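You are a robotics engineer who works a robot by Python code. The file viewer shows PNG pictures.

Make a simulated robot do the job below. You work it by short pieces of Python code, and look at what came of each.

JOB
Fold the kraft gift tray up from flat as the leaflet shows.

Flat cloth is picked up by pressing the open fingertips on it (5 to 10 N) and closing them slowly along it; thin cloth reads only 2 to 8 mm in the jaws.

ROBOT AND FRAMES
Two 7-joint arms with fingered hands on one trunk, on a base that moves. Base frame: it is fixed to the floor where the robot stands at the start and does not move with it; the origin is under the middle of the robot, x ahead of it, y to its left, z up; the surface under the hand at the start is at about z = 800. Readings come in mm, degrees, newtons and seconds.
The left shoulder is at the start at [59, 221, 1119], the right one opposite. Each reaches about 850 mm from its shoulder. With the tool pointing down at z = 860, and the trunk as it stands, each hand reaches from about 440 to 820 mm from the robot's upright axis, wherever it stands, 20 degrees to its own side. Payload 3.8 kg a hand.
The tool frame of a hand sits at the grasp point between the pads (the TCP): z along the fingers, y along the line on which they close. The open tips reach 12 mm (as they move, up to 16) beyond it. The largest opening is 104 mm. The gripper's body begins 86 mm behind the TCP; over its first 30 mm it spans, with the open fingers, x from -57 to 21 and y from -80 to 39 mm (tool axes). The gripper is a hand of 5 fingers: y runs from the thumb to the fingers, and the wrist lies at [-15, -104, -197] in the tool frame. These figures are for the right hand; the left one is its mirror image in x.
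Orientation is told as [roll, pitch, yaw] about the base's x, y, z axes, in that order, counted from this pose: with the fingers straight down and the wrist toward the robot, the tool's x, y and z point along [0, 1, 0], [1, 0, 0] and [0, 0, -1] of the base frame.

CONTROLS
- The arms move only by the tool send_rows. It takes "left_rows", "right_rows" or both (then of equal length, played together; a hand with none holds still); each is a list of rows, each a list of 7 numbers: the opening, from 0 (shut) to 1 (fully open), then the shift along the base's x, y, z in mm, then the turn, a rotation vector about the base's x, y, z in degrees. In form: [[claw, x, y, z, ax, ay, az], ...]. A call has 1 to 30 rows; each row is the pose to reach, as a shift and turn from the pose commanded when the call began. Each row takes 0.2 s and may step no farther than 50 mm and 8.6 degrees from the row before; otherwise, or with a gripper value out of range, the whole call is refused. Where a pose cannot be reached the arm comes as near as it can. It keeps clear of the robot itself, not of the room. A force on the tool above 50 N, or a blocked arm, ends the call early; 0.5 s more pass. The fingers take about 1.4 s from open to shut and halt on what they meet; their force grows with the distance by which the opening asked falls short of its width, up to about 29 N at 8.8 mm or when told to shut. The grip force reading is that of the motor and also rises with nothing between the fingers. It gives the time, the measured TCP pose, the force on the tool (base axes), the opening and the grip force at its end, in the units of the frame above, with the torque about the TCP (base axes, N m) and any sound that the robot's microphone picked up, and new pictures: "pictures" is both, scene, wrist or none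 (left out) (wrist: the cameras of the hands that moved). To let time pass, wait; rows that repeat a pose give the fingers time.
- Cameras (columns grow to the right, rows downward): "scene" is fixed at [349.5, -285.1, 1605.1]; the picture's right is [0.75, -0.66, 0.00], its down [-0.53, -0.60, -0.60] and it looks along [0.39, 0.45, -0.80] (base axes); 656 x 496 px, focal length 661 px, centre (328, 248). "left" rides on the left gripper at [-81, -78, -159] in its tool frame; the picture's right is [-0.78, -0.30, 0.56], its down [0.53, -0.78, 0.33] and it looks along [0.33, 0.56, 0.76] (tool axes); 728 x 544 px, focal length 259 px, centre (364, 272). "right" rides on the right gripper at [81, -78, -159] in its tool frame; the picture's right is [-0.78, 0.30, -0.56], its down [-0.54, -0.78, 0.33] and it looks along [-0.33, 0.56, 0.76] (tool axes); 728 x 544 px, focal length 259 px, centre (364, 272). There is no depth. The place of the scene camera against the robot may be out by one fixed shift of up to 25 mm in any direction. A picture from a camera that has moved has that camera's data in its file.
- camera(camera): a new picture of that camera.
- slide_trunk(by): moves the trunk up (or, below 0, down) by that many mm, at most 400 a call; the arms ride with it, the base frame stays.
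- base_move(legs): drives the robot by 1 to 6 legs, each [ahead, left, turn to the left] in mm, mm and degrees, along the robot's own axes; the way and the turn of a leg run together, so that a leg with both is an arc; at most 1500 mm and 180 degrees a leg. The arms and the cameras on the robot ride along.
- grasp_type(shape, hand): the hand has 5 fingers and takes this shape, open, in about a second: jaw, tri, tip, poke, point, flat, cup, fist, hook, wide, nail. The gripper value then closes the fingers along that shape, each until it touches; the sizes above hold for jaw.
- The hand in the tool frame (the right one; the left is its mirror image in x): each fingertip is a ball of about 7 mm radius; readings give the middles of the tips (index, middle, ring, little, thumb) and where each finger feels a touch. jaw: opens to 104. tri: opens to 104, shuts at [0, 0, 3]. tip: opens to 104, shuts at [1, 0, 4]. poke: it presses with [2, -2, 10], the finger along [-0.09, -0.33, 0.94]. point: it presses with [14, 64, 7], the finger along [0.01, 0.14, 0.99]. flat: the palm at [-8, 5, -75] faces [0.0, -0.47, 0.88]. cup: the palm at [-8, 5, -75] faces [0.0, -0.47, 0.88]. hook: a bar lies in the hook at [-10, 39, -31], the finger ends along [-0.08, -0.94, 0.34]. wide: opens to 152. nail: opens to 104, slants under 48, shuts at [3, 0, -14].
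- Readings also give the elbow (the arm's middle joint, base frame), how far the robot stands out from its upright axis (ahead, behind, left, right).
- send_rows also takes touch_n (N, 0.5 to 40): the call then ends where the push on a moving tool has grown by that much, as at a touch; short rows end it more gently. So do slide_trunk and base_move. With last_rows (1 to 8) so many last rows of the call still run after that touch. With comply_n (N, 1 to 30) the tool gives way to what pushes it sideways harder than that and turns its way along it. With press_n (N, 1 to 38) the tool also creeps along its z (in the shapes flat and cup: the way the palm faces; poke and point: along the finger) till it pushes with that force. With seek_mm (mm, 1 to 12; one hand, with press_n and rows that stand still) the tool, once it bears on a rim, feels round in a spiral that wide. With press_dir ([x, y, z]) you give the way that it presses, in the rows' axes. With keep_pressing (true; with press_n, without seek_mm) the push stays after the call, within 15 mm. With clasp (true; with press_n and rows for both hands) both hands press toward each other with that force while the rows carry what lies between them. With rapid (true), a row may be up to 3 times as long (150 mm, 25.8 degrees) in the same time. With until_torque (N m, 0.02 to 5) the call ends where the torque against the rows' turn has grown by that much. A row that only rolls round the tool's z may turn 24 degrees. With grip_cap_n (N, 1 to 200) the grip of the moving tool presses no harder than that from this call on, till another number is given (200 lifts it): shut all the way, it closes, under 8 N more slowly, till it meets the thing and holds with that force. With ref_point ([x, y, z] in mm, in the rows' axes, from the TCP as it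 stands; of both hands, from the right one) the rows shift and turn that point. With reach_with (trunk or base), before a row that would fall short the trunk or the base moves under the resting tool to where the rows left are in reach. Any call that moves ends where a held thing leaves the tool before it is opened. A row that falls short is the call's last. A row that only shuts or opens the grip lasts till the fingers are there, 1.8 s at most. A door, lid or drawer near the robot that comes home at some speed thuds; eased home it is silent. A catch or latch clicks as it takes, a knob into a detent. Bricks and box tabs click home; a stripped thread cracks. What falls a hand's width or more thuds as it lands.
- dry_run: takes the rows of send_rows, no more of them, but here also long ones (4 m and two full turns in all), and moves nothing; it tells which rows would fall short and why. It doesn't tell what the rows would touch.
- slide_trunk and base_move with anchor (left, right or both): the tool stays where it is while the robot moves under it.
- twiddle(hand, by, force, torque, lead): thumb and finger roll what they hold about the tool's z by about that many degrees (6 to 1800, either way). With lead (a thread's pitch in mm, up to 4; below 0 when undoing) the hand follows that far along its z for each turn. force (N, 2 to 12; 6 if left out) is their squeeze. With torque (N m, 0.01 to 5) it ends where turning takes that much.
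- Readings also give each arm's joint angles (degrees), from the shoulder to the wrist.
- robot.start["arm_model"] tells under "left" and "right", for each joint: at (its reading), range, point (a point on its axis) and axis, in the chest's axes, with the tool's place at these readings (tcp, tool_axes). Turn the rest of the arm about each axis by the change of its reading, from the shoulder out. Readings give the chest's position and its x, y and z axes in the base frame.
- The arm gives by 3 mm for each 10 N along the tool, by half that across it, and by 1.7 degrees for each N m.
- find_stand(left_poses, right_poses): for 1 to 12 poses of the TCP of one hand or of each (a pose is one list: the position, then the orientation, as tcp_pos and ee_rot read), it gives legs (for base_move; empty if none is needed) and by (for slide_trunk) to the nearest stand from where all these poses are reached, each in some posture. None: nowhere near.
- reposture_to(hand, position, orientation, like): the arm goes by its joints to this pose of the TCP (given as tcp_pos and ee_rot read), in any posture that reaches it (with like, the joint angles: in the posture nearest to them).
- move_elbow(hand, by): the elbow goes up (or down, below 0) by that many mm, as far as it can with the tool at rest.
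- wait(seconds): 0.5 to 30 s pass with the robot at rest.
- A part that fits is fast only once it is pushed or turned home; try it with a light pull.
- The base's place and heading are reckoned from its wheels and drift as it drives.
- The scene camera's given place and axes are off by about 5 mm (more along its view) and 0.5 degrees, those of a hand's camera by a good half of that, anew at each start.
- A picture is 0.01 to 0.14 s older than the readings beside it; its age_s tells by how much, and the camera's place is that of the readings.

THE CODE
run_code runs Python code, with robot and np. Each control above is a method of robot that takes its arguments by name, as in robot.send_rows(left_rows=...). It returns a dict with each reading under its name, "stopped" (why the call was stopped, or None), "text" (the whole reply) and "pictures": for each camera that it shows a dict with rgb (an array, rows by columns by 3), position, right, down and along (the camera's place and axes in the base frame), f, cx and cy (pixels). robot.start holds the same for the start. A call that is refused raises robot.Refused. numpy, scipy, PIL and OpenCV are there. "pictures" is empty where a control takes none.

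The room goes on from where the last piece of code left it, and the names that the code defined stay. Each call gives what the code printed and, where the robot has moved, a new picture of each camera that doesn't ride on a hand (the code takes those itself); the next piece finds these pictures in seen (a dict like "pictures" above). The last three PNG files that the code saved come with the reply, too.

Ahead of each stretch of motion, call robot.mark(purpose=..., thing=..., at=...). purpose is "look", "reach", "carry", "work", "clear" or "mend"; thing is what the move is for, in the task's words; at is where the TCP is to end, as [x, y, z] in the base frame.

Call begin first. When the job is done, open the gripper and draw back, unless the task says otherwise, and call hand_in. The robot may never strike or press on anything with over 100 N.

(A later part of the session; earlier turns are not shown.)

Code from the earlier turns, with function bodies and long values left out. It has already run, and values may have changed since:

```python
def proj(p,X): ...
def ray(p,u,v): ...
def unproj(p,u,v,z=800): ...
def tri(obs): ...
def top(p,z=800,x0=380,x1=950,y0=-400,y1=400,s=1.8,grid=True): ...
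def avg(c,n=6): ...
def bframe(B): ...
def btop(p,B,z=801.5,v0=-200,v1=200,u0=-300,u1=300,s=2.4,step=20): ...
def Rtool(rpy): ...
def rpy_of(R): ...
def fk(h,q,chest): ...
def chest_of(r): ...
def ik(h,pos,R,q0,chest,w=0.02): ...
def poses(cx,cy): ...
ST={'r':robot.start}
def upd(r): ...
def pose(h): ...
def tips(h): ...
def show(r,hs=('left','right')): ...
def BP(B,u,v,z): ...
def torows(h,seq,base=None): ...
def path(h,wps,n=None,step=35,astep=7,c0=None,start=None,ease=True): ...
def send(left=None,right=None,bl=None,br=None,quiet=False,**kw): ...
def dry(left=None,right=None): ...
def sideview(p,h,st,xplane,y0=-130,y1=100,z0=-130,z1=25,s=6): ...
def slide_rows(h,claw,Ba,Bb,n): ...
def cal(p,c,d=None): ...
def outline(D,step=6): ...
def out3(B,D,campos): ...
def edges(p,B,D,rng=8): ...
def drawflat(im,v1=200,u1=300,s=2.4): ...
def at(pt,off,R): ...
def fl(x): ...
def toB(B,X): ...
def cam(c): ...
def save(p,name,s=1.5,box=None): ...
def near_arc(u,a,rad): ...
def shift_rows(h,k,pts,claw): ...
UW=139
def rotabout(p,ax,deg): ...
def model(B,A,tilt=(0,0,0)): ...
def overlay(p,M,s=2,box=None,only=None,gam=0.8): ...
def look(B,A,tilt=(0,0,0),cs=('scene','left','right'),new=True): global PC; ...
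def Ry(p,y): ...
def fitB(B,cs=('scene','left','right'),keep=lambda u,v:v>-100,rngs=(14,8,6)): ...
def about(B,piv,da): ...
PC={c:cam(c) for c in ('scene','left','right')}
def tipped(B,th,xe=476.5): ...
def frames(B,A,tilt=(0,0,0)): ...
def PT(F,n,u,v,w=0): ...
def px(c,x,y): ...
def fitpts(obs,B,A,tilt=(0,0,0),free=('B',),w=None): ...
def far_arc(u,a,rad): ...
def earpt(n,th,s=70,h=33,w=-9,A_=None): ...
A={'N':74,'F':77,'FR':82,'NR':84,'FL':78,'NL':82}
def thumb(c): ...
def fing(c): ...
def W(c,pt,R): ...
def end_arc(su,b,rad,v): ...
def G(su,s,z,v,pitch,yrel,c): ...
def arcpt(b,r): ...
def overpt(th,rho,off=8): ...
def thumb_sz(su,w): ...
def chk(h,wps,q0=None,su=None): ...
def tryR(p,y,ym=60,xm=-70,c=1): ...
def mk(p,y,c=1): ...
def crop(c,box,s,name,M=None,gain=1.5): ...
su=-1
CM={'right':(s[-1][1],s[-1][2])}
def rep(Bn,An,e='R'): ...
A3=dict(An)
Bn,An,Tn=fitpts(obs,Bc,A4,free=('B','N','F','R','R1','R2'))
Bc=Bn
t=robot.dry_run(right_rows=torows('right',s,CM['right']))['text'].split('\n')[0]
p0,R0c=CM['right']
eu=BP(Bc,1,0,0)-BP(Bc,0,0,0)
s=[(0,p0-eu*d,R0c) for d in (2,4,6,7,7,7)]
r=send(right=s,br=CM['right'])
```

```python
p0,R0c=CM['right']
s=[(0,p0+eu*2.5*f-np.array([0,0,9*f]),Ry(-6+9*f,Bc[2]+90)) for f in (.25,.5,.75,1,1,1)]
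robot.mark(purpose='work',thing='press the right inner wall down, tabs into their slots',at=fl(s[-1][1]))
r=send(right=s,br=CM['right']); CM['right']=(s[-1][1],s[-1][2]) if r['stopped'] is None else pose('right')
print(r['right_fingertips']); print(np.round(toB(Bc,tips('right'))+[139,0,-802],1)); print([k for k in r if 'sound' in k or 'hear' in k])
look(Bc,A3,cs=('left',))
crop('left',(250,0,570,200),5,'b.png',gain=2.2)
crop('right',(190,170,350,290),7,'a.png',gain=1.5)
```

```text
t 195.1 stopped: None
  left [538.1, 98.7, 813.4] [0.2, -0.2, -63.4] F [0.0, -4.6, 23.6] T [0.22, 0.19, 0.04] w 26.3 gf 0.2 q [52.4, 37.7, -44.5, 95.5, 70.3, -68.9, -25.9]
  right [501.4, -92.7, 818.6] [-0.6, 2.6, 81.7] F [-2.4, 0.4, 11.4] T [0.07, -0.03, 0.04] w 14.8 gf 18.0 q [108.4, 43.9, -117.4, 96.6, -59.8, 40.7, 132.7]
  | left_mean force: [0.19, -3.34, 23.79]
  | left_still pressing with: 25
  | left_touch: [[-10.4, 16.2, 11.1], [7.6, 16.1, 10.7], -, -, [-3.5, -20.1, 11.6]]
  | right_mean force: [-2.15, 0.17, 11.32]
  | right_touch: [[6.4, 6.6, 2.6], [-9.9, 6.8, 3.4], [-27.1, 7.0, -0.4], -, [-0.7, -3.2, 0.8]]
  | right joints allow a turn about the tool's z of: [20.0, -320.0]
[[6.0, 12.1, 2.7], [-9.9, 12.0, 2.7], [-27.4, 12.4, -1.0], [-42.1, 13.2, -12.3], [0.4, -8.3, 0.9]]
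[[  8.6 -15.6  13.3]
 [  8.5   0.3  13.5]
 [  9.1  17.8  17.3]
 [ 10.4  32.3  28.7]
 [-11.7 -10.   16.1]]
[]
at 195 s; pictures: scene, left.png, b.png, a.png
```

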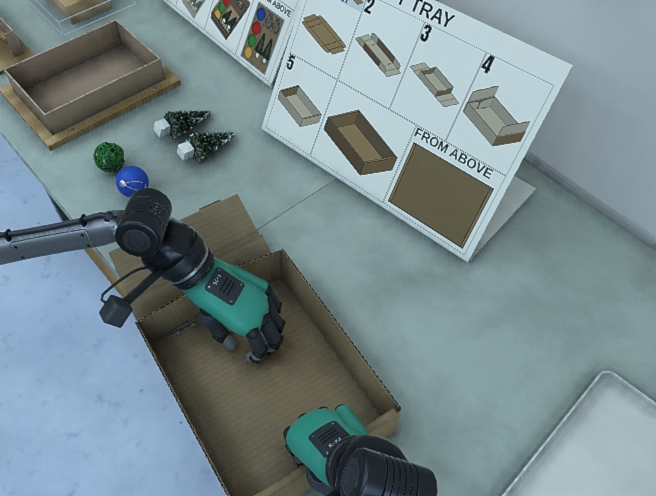

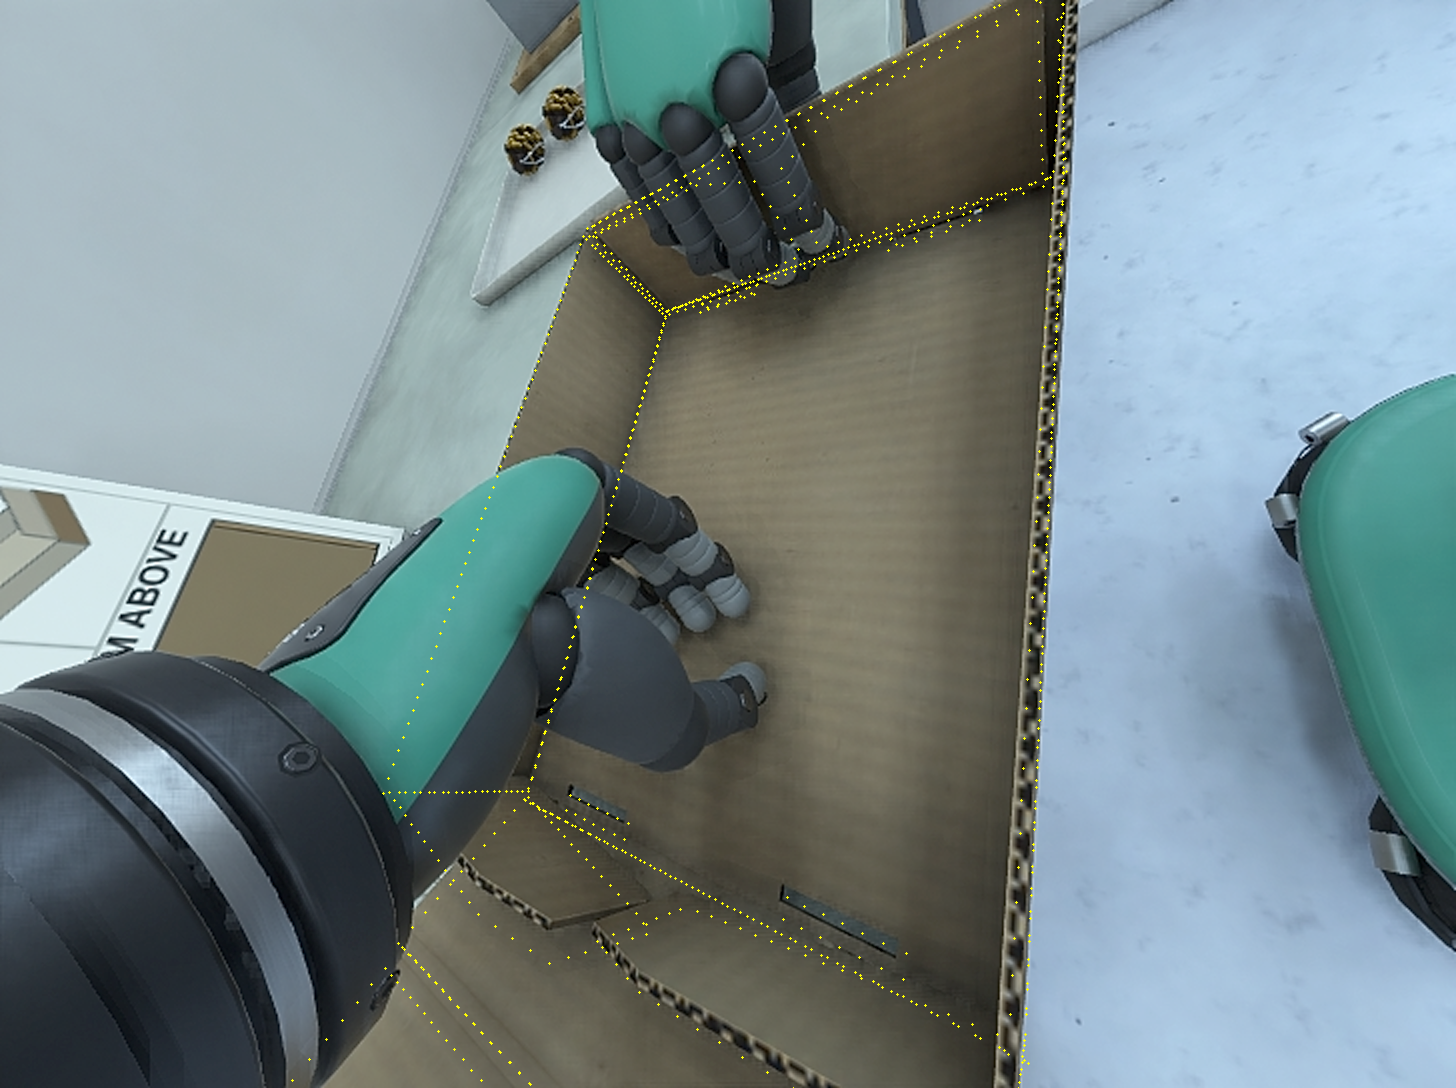

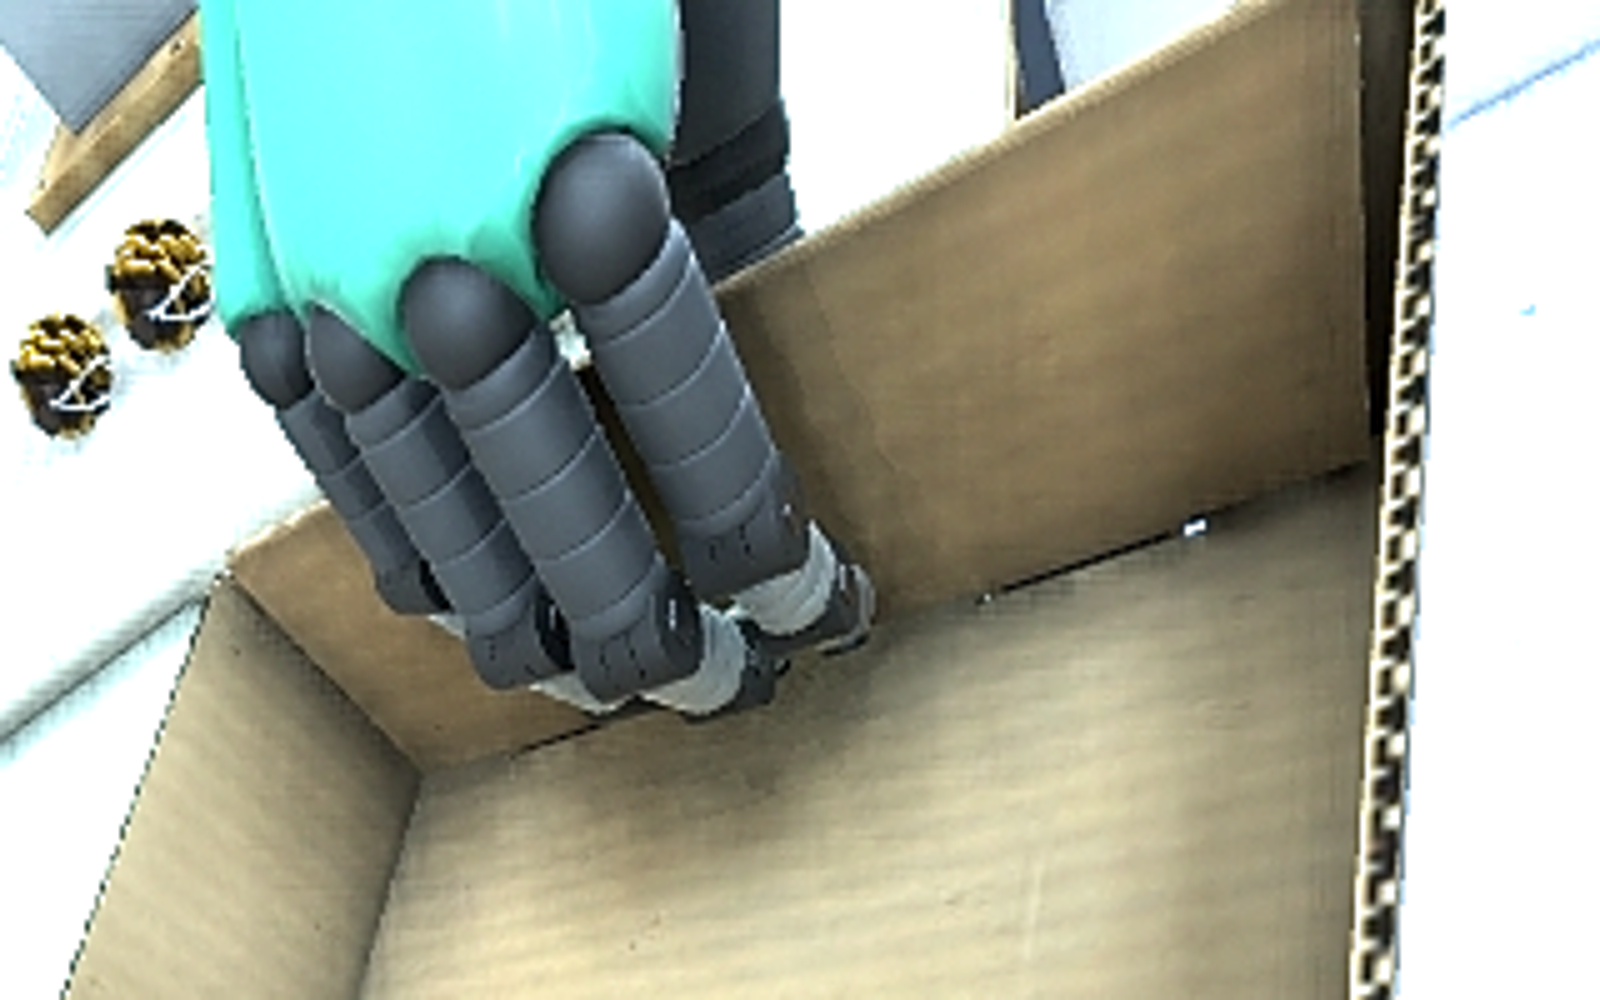

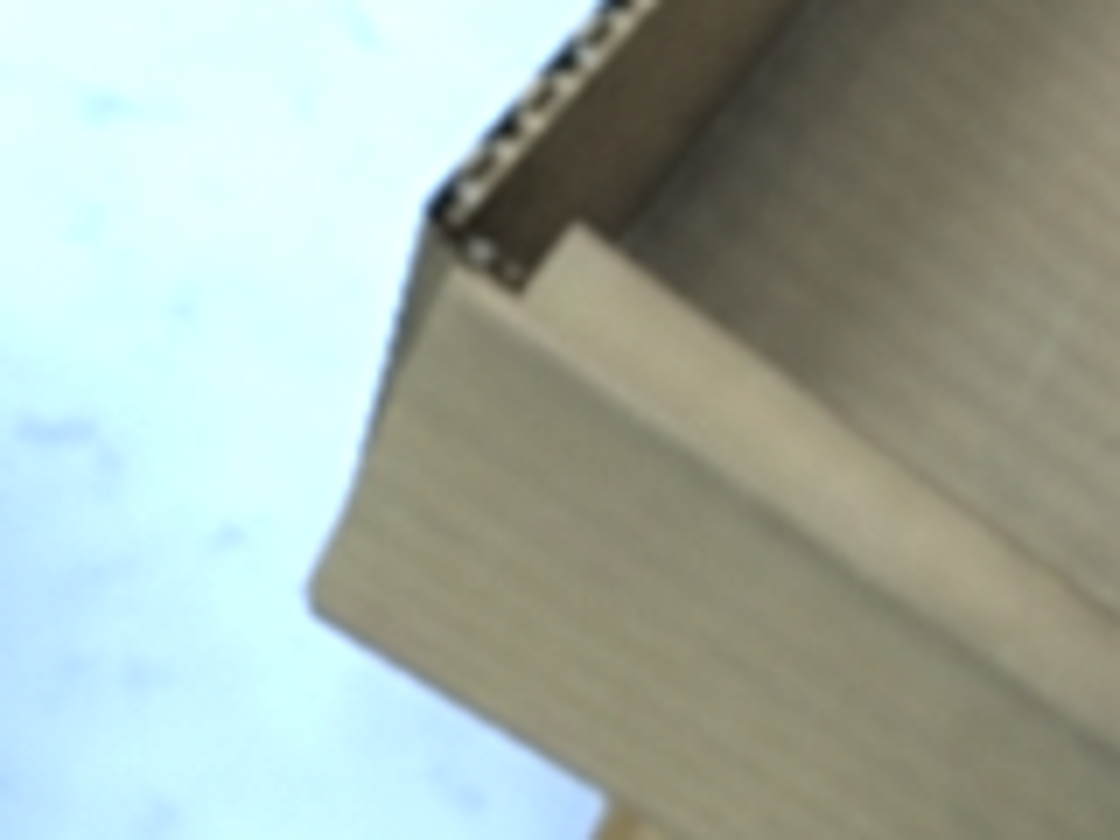

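```python
print(r['text']); print([k for k in r])
def L(x,y): return (2*(250+x/5),2*(y/5))
def Rr_(x,y): return (2*(190+x/7),2*(170+y/7))
obs=[('left','R2',-269,95.4,*L(421,772)),('left','R2',-269,-95.4,*L(1367,460)),('left','R2',-209,98.5,*L(233,566)),
('right','N',-135,-164.2,*Rr_(435,210)),('right','R',-139,-102.5,*Rr_(314,605)),('right','R',-202,-102.5,*Rr_(455,272)),('right','R1',-202,-98.8,*Rr_(522,298)),('right','R2',-209,-98.5,*Rr_(578,226)),
('left','floor',132,-36,782,892),('left','floor',132,-73,896,947),('left','floor',-132,-73,*L(1205,524)),('scene','F',135,164.2,(283-60)*3,(251-130)*3),('scene','N',135,-164.2,(137-60)*3,(322-130)*3),('scene','F',-135,164.2,(400-60)*3,(408-130)*3)]
A4=dict(A3); A4.update(R1=80,R2=100)
Bn,An,Tn=fitpts(obs,Bc,A4,free=('B','N','F','R','R1','R2'))
rep(Bn,An)
P=avg('left',8); PC['left']=cal(P,'left')
crop('left',(420,70,540,140),12,'b.png',gain=2.6)
crop('left',(280,100,400,170),12,'c.png',gain=2.6)
```

```text
time: 195.1
left_tcp_pos: [538.1, 98.7, 813.4]
left_ee_rot: [0.2, -0.2, -63.4]
left_force: [0.0, -4.6, 23.6]
left_mean force: [0.19, -3.34, 23.79]
left_still pressing with: 25
left_wrist_torque: [0.22, 0.19, 0.04]
left_grip_width: 26.3
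left_finger_force: 0.2
left_shape: jaw
left_fingertips: [[-5.7, 16.5, 2.0], [11.0, 18.7, 2.9], [27.5, 19.1, -0.1], [42.7, 20.6, -13.1], [-0.2, -17.5, 1.5]]
left_touch: [[-10.4, 16.2, 11.1], [7.6, 16.1, 10.7], -, -, [-3.5, -20.1, 11.6]]
left_joint angles: [52.4, 37.7, -44.5, 95.5, 70.3, -68.9, -25.9]
left_elbow: [239.3, 381.6, 953.8]
right_tcp_pos: [501.4, -92.7, 818.6]
right_ee_rot: [-0.6, 2.6, 81.7]
right_force: [-2.4, 0.4, 11.4]
right_mean force: [-2.15, 0.17, 11.32]
right_wrist_torque: [0.07, -0.03, 0.04]
right_grip_width: 14.8
right_finger_force: 18.0
right_shape: jaw
right_fingertips: [[6.0, 12.1, 2.7], [-9.9, 12.0, 2.7], [-27.4, 12.4, -1.0], [-42.1, 13.2, -12.3], [0.4, -8.3, 0.9]]
right_touch: [[6.4, 6.6, 2.6], [-9.9, 6.8, 3.4], [-27.1, 7.0, -0.4], -, [-0.7, -3.2, 0.8]]
right_joint angles: [108.4, 43.9, -117.4, 96.6, -59.8, 40.7, 132.7]
right_elbow: [286.8, -402.9, 1140.4]
right joints allow a turn about the tool's z of: [20.0, -320.0]
trunk travel left (down, up): [-202.0, 255.0]
robot x, y, heading: [0.7, -2.9, -0.1]
stands out: [607.0, 316.0, 463.0, 483.0]
chest position: [16.0, -0.0, 1126.5]
chest axes: [[0.9856, 0.0, -0.1689], [0.0001, 1.0, 0.0007], [0.1689, -0.0007, 0.9856]]
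['stopped', 'text', 'time', 'left_tcp_pos', 'left_ee_rot', 'left_force', 'left_mean force', 'left_still pressing with', 'left_wrist_torque', 'left_grip_width', 'left_finger_force', 'left_shape', 'left_fingertips', 'left_touch', 'left_joint angles', 'left_elbow', 'right_tcp_pos', 'right_ee_rot', 'right_force', 'right_mean force', 'right_wrist_torque', 'right_grip_width', 'right_finger_force', 'right_shape', 'right_fingertips', 'right_touch', 'right_joint angles', 'right_elbow', "right joints allow a turn about the tool's z of", 'trunk travel left (down, up)', 'robot x, y, heading', 'stands out', 'chest position', 'chest axes', 'pictures']
B [531.9  41.9  -9.1] A {'N': 86.2, 'F': 86.3, 'FR': 90.0, 'NR': 90.0, 'FL': 79.0, 'NL': 86.0, 'L': 37.5, 'R': 91.2, 'R1': 80.8, 'R2': 95.4} tilt [0 0 0] rms 0.68 max 2.4
NR [[4.0, -105.0, 60.0], [4.0, -32.0, 60.0], [4.0, -7.0, 51.0], [4.0, -7.0, 11.0]]
FR [[4.0, 105.0, 60.0], [4.0, 32.0, 60.0], [4.0, 7.0, 51.0], [4.0, 7.0, 11.0]]
h1 [1.0, 0.0, 63.0] h2,tip [[8.0, 0.0, 64.0], [11.0, 0.0, 4.0]] theta 177.5
at 195 s; pictures: b.png, c.png
```

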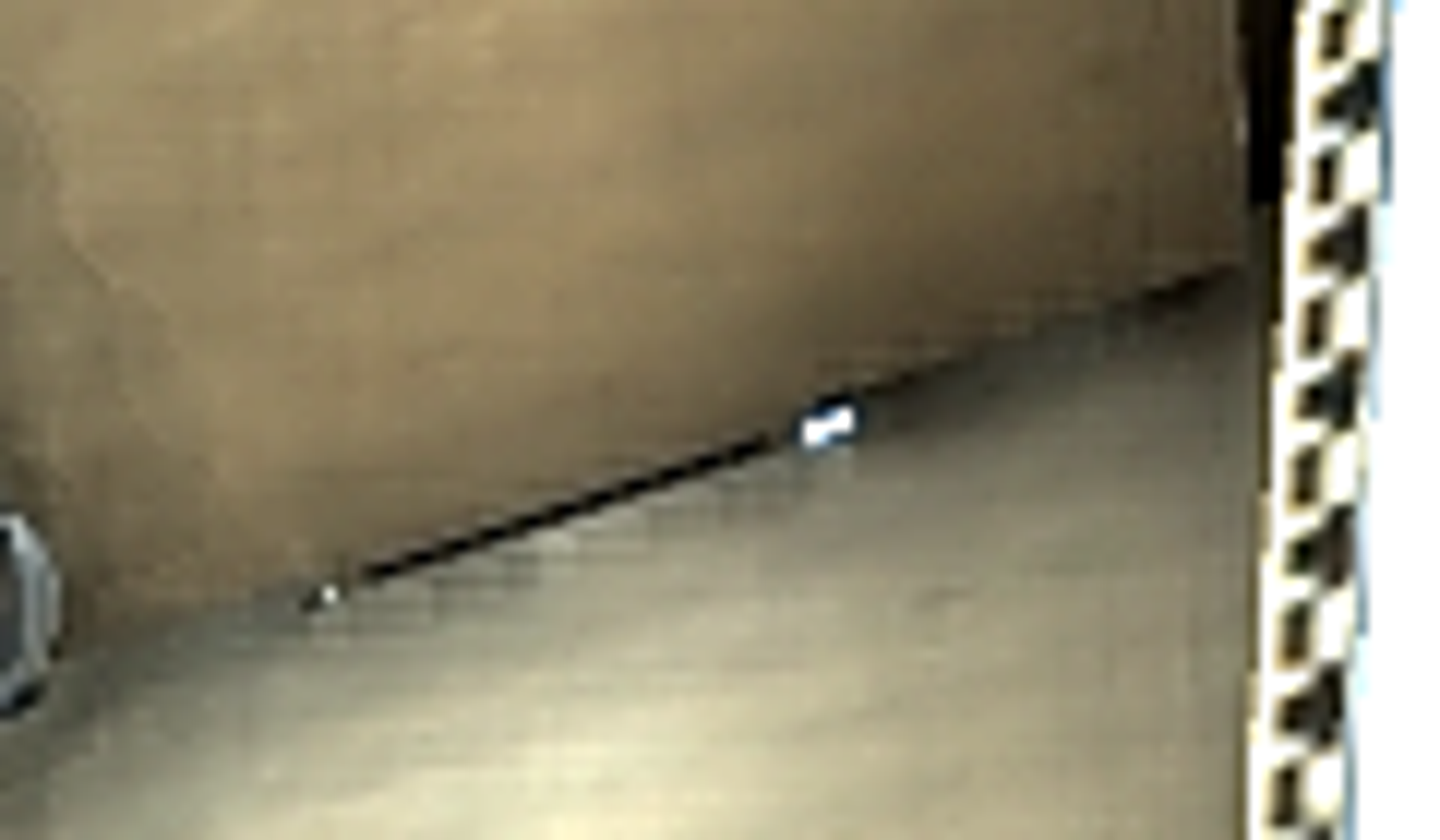

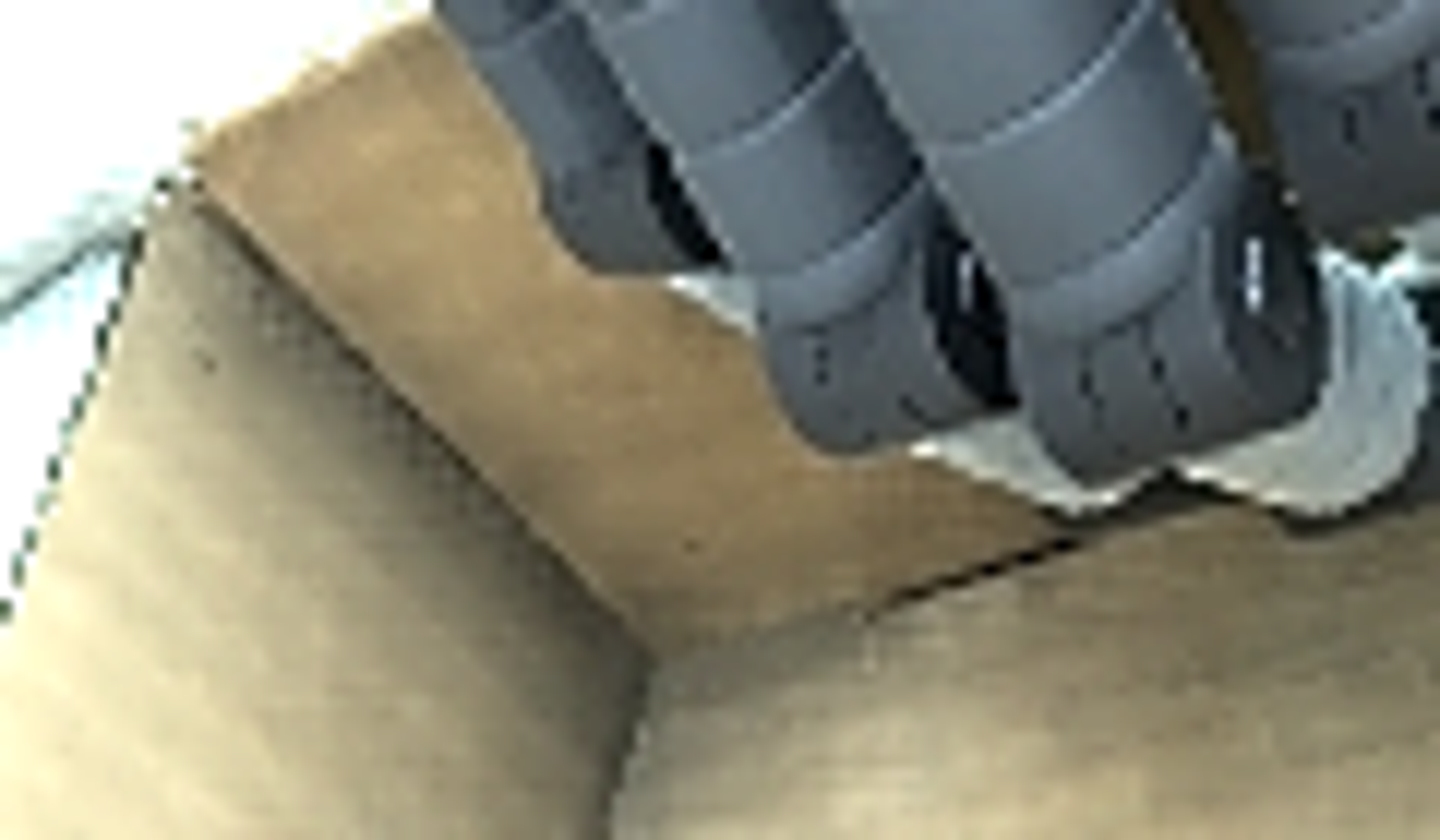

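```python
p,R=pose('right')
tc=[p+R@np.array(t) for t in ST['r']['right_touch'] if t is not None]
print(np.round(toB(Bn,tc)+[139,0,-802],1))
Bc=Bn; A.update(An)
def GT(h,su,s,z,v,pitch,yrel,c):
    R=Ry(pitch,Bc[2]+yrel); off=[6.0 if h=='right' else -6.0,7+52*c,3.7]
    return (c,at(BP(Bc,su*(UW-s),v,802+z),off,R),R)
pl,Rl=pose('left'); bl=(pl-np.array([0,0,15.]),Rl)
for pit,yr in((-30,-80),(-25,-70),(-30,-90)):
    w=[(.22,BP(Bc,45,10,865),Ry(-4,Bc[2]-58)),GT('left',-1,50,100,68,pit*.8,yr*.95,.25),GT('left',-1,10,92,76,pit,yr,.25),GT('left',-1,6,78,76,pit,yr,.25)]
    s=path('left',w,c0=.22,start=bl,step=28)
    print(len(s),robot.dry_run(left_rows=torows('left',s,bl))['text'])
    chk('left',w[-1:])
```

```text
[[  7.6 -15.2  13.6]
 [  8.1   1.1  13. ]
 [  8.7  18.3  17. ]
 [ -2.   -7.9  16. ]]
10 every row is in reach
left fingertips at the last pose, as now bent (base frame): [[586.0, -95.0, 879.0], [603.0, -98.0, 880.0], [619.0, -96.0, 883.0], [635.0, -92.0, 894.0], [591.0, -66.0, 863.0]]
[591. -82. 873.] 0.25 q [ 62.   6. -35.  56.  92. -71. -70.] err 0.0 0.0 elbow [301. 233. 960.] thumb 
10 every row is in reach
left fingertips at the last pose, as now bent (base frame): [[585.0, -95.0, 879.0], [602.0, -95.0, 880.0], [618.0, -91.0, 883.0], [633.0, -85.0, 895.0], [585.0, -64.0, 866.0]]
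[588. -81. 875.] 0.25 q [ 59.  11. -40.  71.  84. -61. -52.] err 0.0 0.0 elbow [290. 260. 949.] thumb 
10 every row is in reach
left fingertips at the last pose, as now bent (base frame): [[586.0, -95.0, 879.0], [602.0, -101.0, 880.0], [619.0, -102.0, 883.0], [635.0, -101.0, 894.0], [597.0, -68.0, 863.0]]
[595. -84. 873.] 0.25 q [ 72.  -2. -32.  34.  93. -82. -84.] err 0.0 0.0 elbow [ 324.  195. 1006.] thumb
at 195 s; pictures: scene
```

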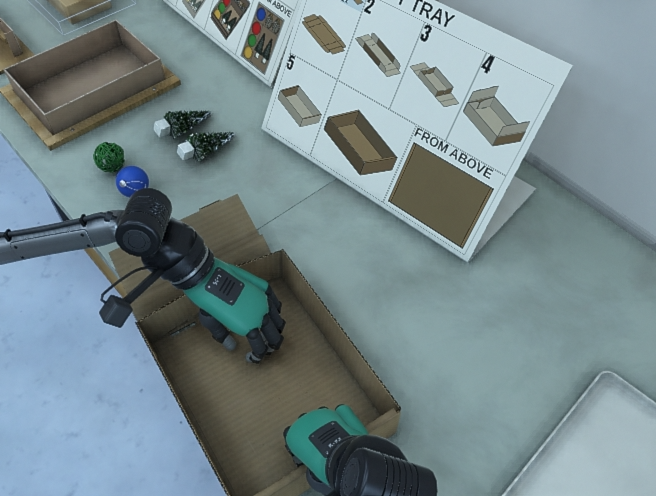

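```python
pit,yr=-30,-82
w=[(.22,BP(Bc,45,12,862),Ry(-4,Bc[2]-58)),GT('left',-1,62,98,76,pit*.8,yr*.95,.25),GT('left',-1,12,92,77,pit,yr,.25),GT('left',-1,5.5,78,76,pit,yr,.25)]
s=path('left',w,c0=.22,start=bl,step=26)
s=[(.22,p_,R_) for c_,p_,R_ in s[:4]]+[(.25,p_,R_) for c_,p_,R_ in s[4:]]
robot.mark(purpose='reach',thing='top of the right inner wall',at=fl(s[-1][1]))
r=send(left=s,bl=bl)
print(np.round(toB(Bc,tips('left'))+[139,0,-802],1)); print(np.round(toB(Bc,tips('right'))+[139,0,-802],1))
look(Bc,A)
```

```text
t 198.3 stopped: None
  left [593.1, -80.6, 872.8] [-0.1, -29.4, -91.6] F [0.1, 0.9, 0.1] T [-0.04, -0.03, 0.01] w 26.2 gf 0.0 q [64.5, 6.3, -38.5, 53.3, 96.1, -71.6, -72.1]
  right [503.6, -91.7, 815.7] [-0.3, 2.7, 81.7] F [-2.4, 1.5, 10.2] T [0.04, -0.01, 0.02] w 13.7 gf 18.0 q [107.9, 43.6, -117.5, 96.1, -59.7, 40.5, 132.4]
  | right_touch: [[6.0, 6.9, 3.4], [-10.9, 6.4, 3.3], [-27.5, 6.0, -0.1], -, [0.0, -2.6, 0.9]]
  | left joints allow a turn about the tool's z of: [20.0, -190.0]
[[  7.5  76.4  77.6]
 [  8.9  93.3  76.9]
 [ 13.  109.   81.6]
 [ 20.2 124.5  92.3]
 [ 44.8  77.9  57.9]]
[[ 13.3 -12.   11.3]
 [ 14.6   3.1  10.5]
 [ 15.2  20.3  14.5]
 [ 15.8  35.2  25.3]
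 [ -5.7  -7.   13.2]]
at 198 s; pictures: scene, scene.png, left.png, right.png
```

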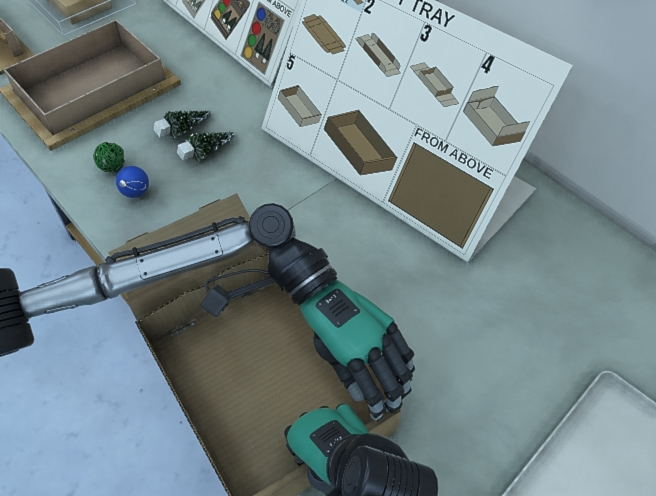

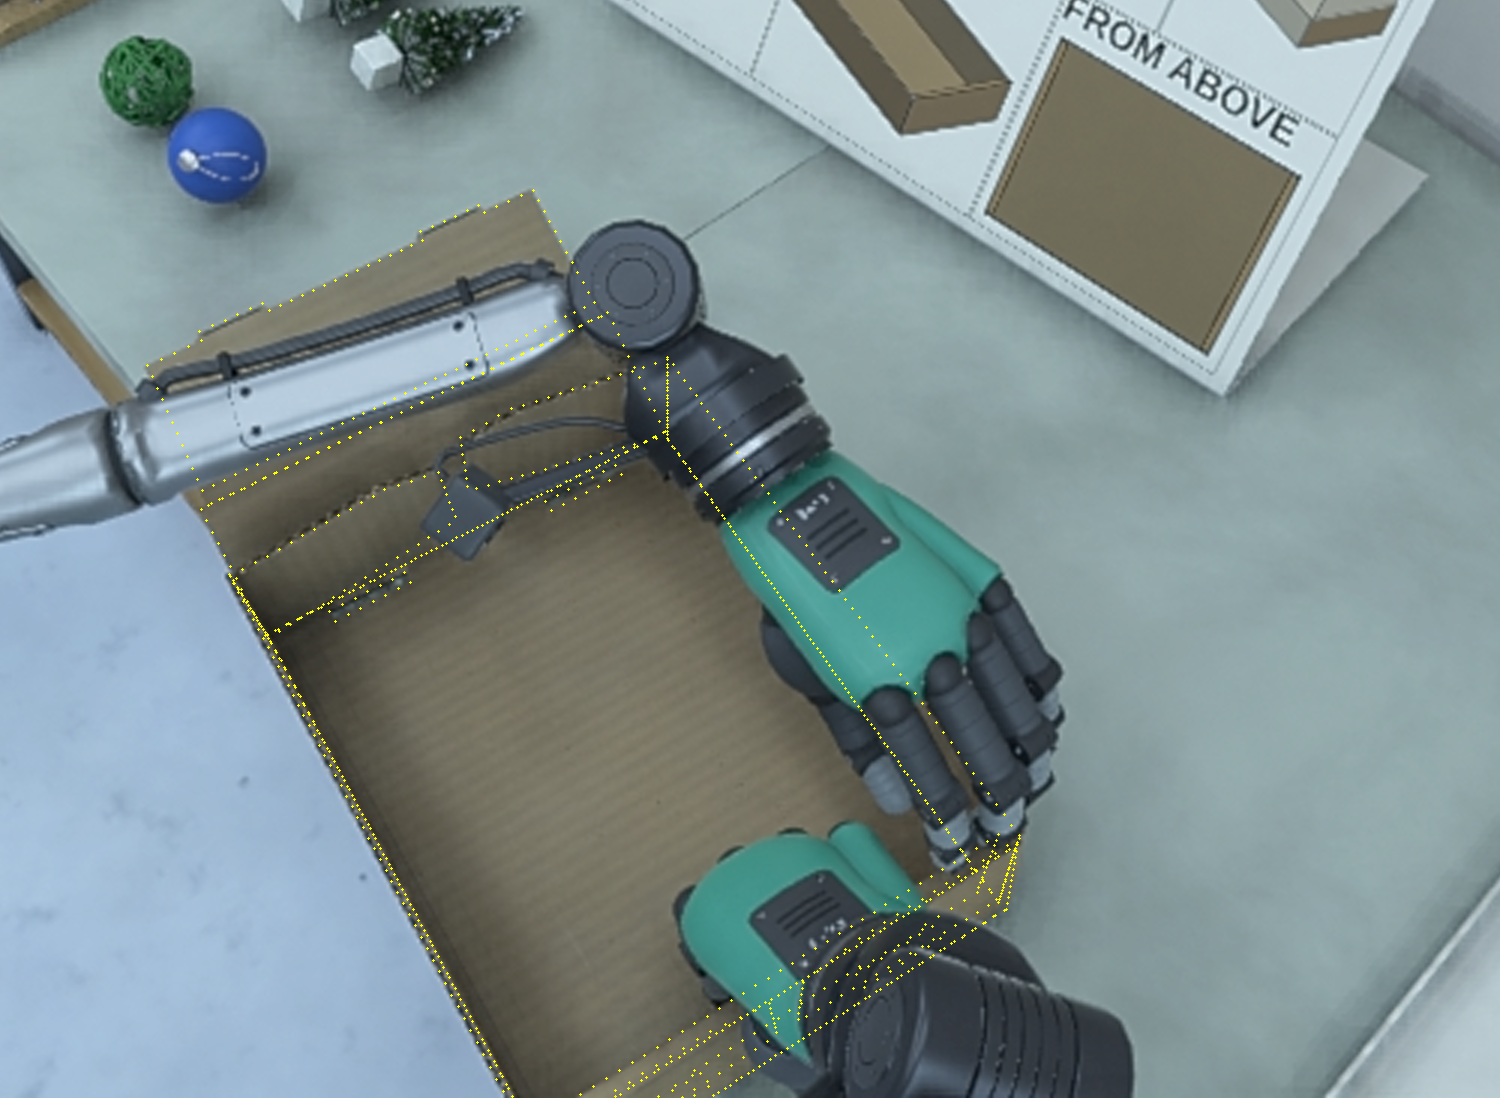

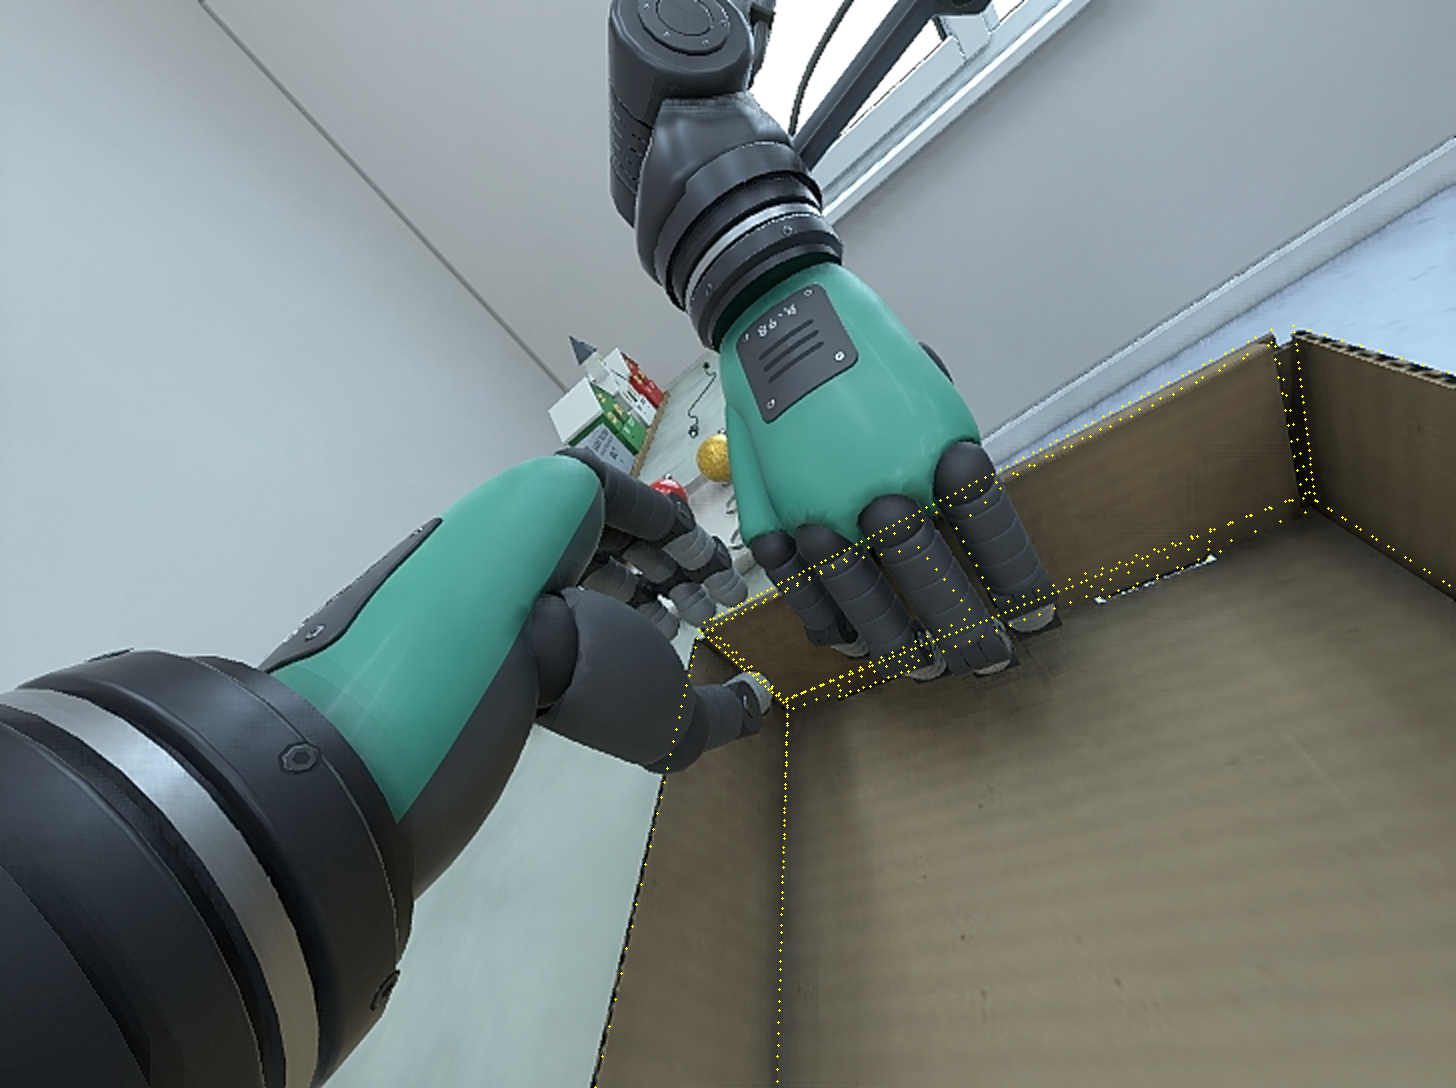

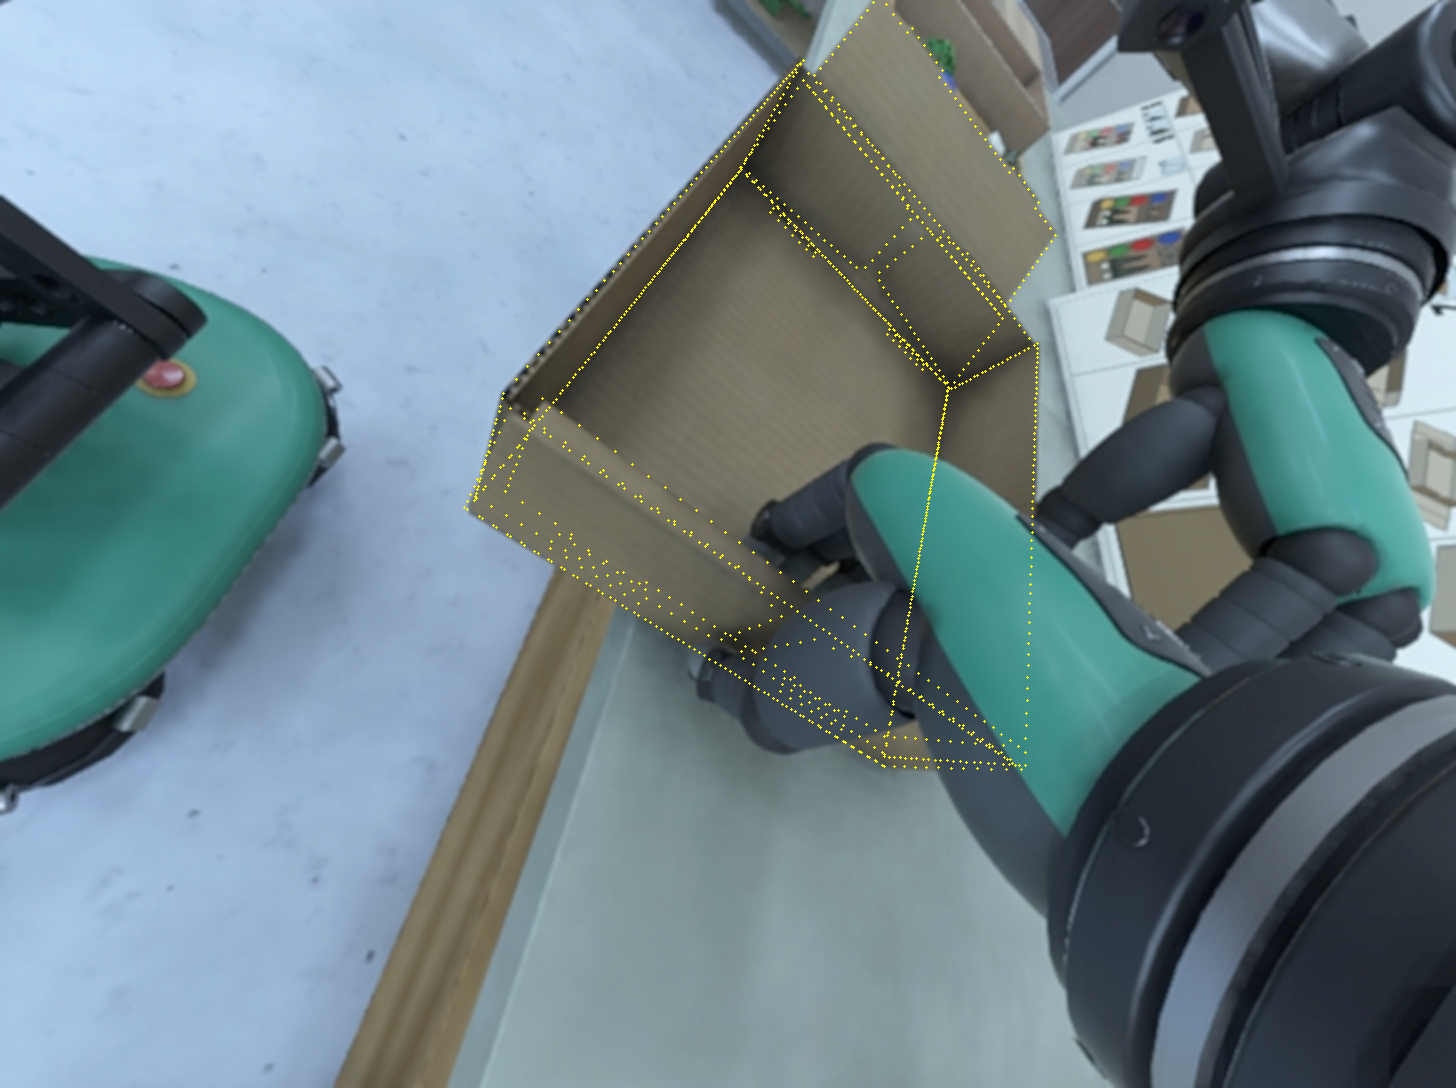

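```python
PC['left']=cal(avg('left',8),'left')
crop('left',(530,240,670,320),10,'b.png',gain=2.2)
crop('left',(600,150,680,270),9,'a.png',gain=2.2)
crop('left',(330,280,470,380),10,'c.png',gain=2.2)
```

```text
at 198 s; pictures: b.png, a.png, c.png
```

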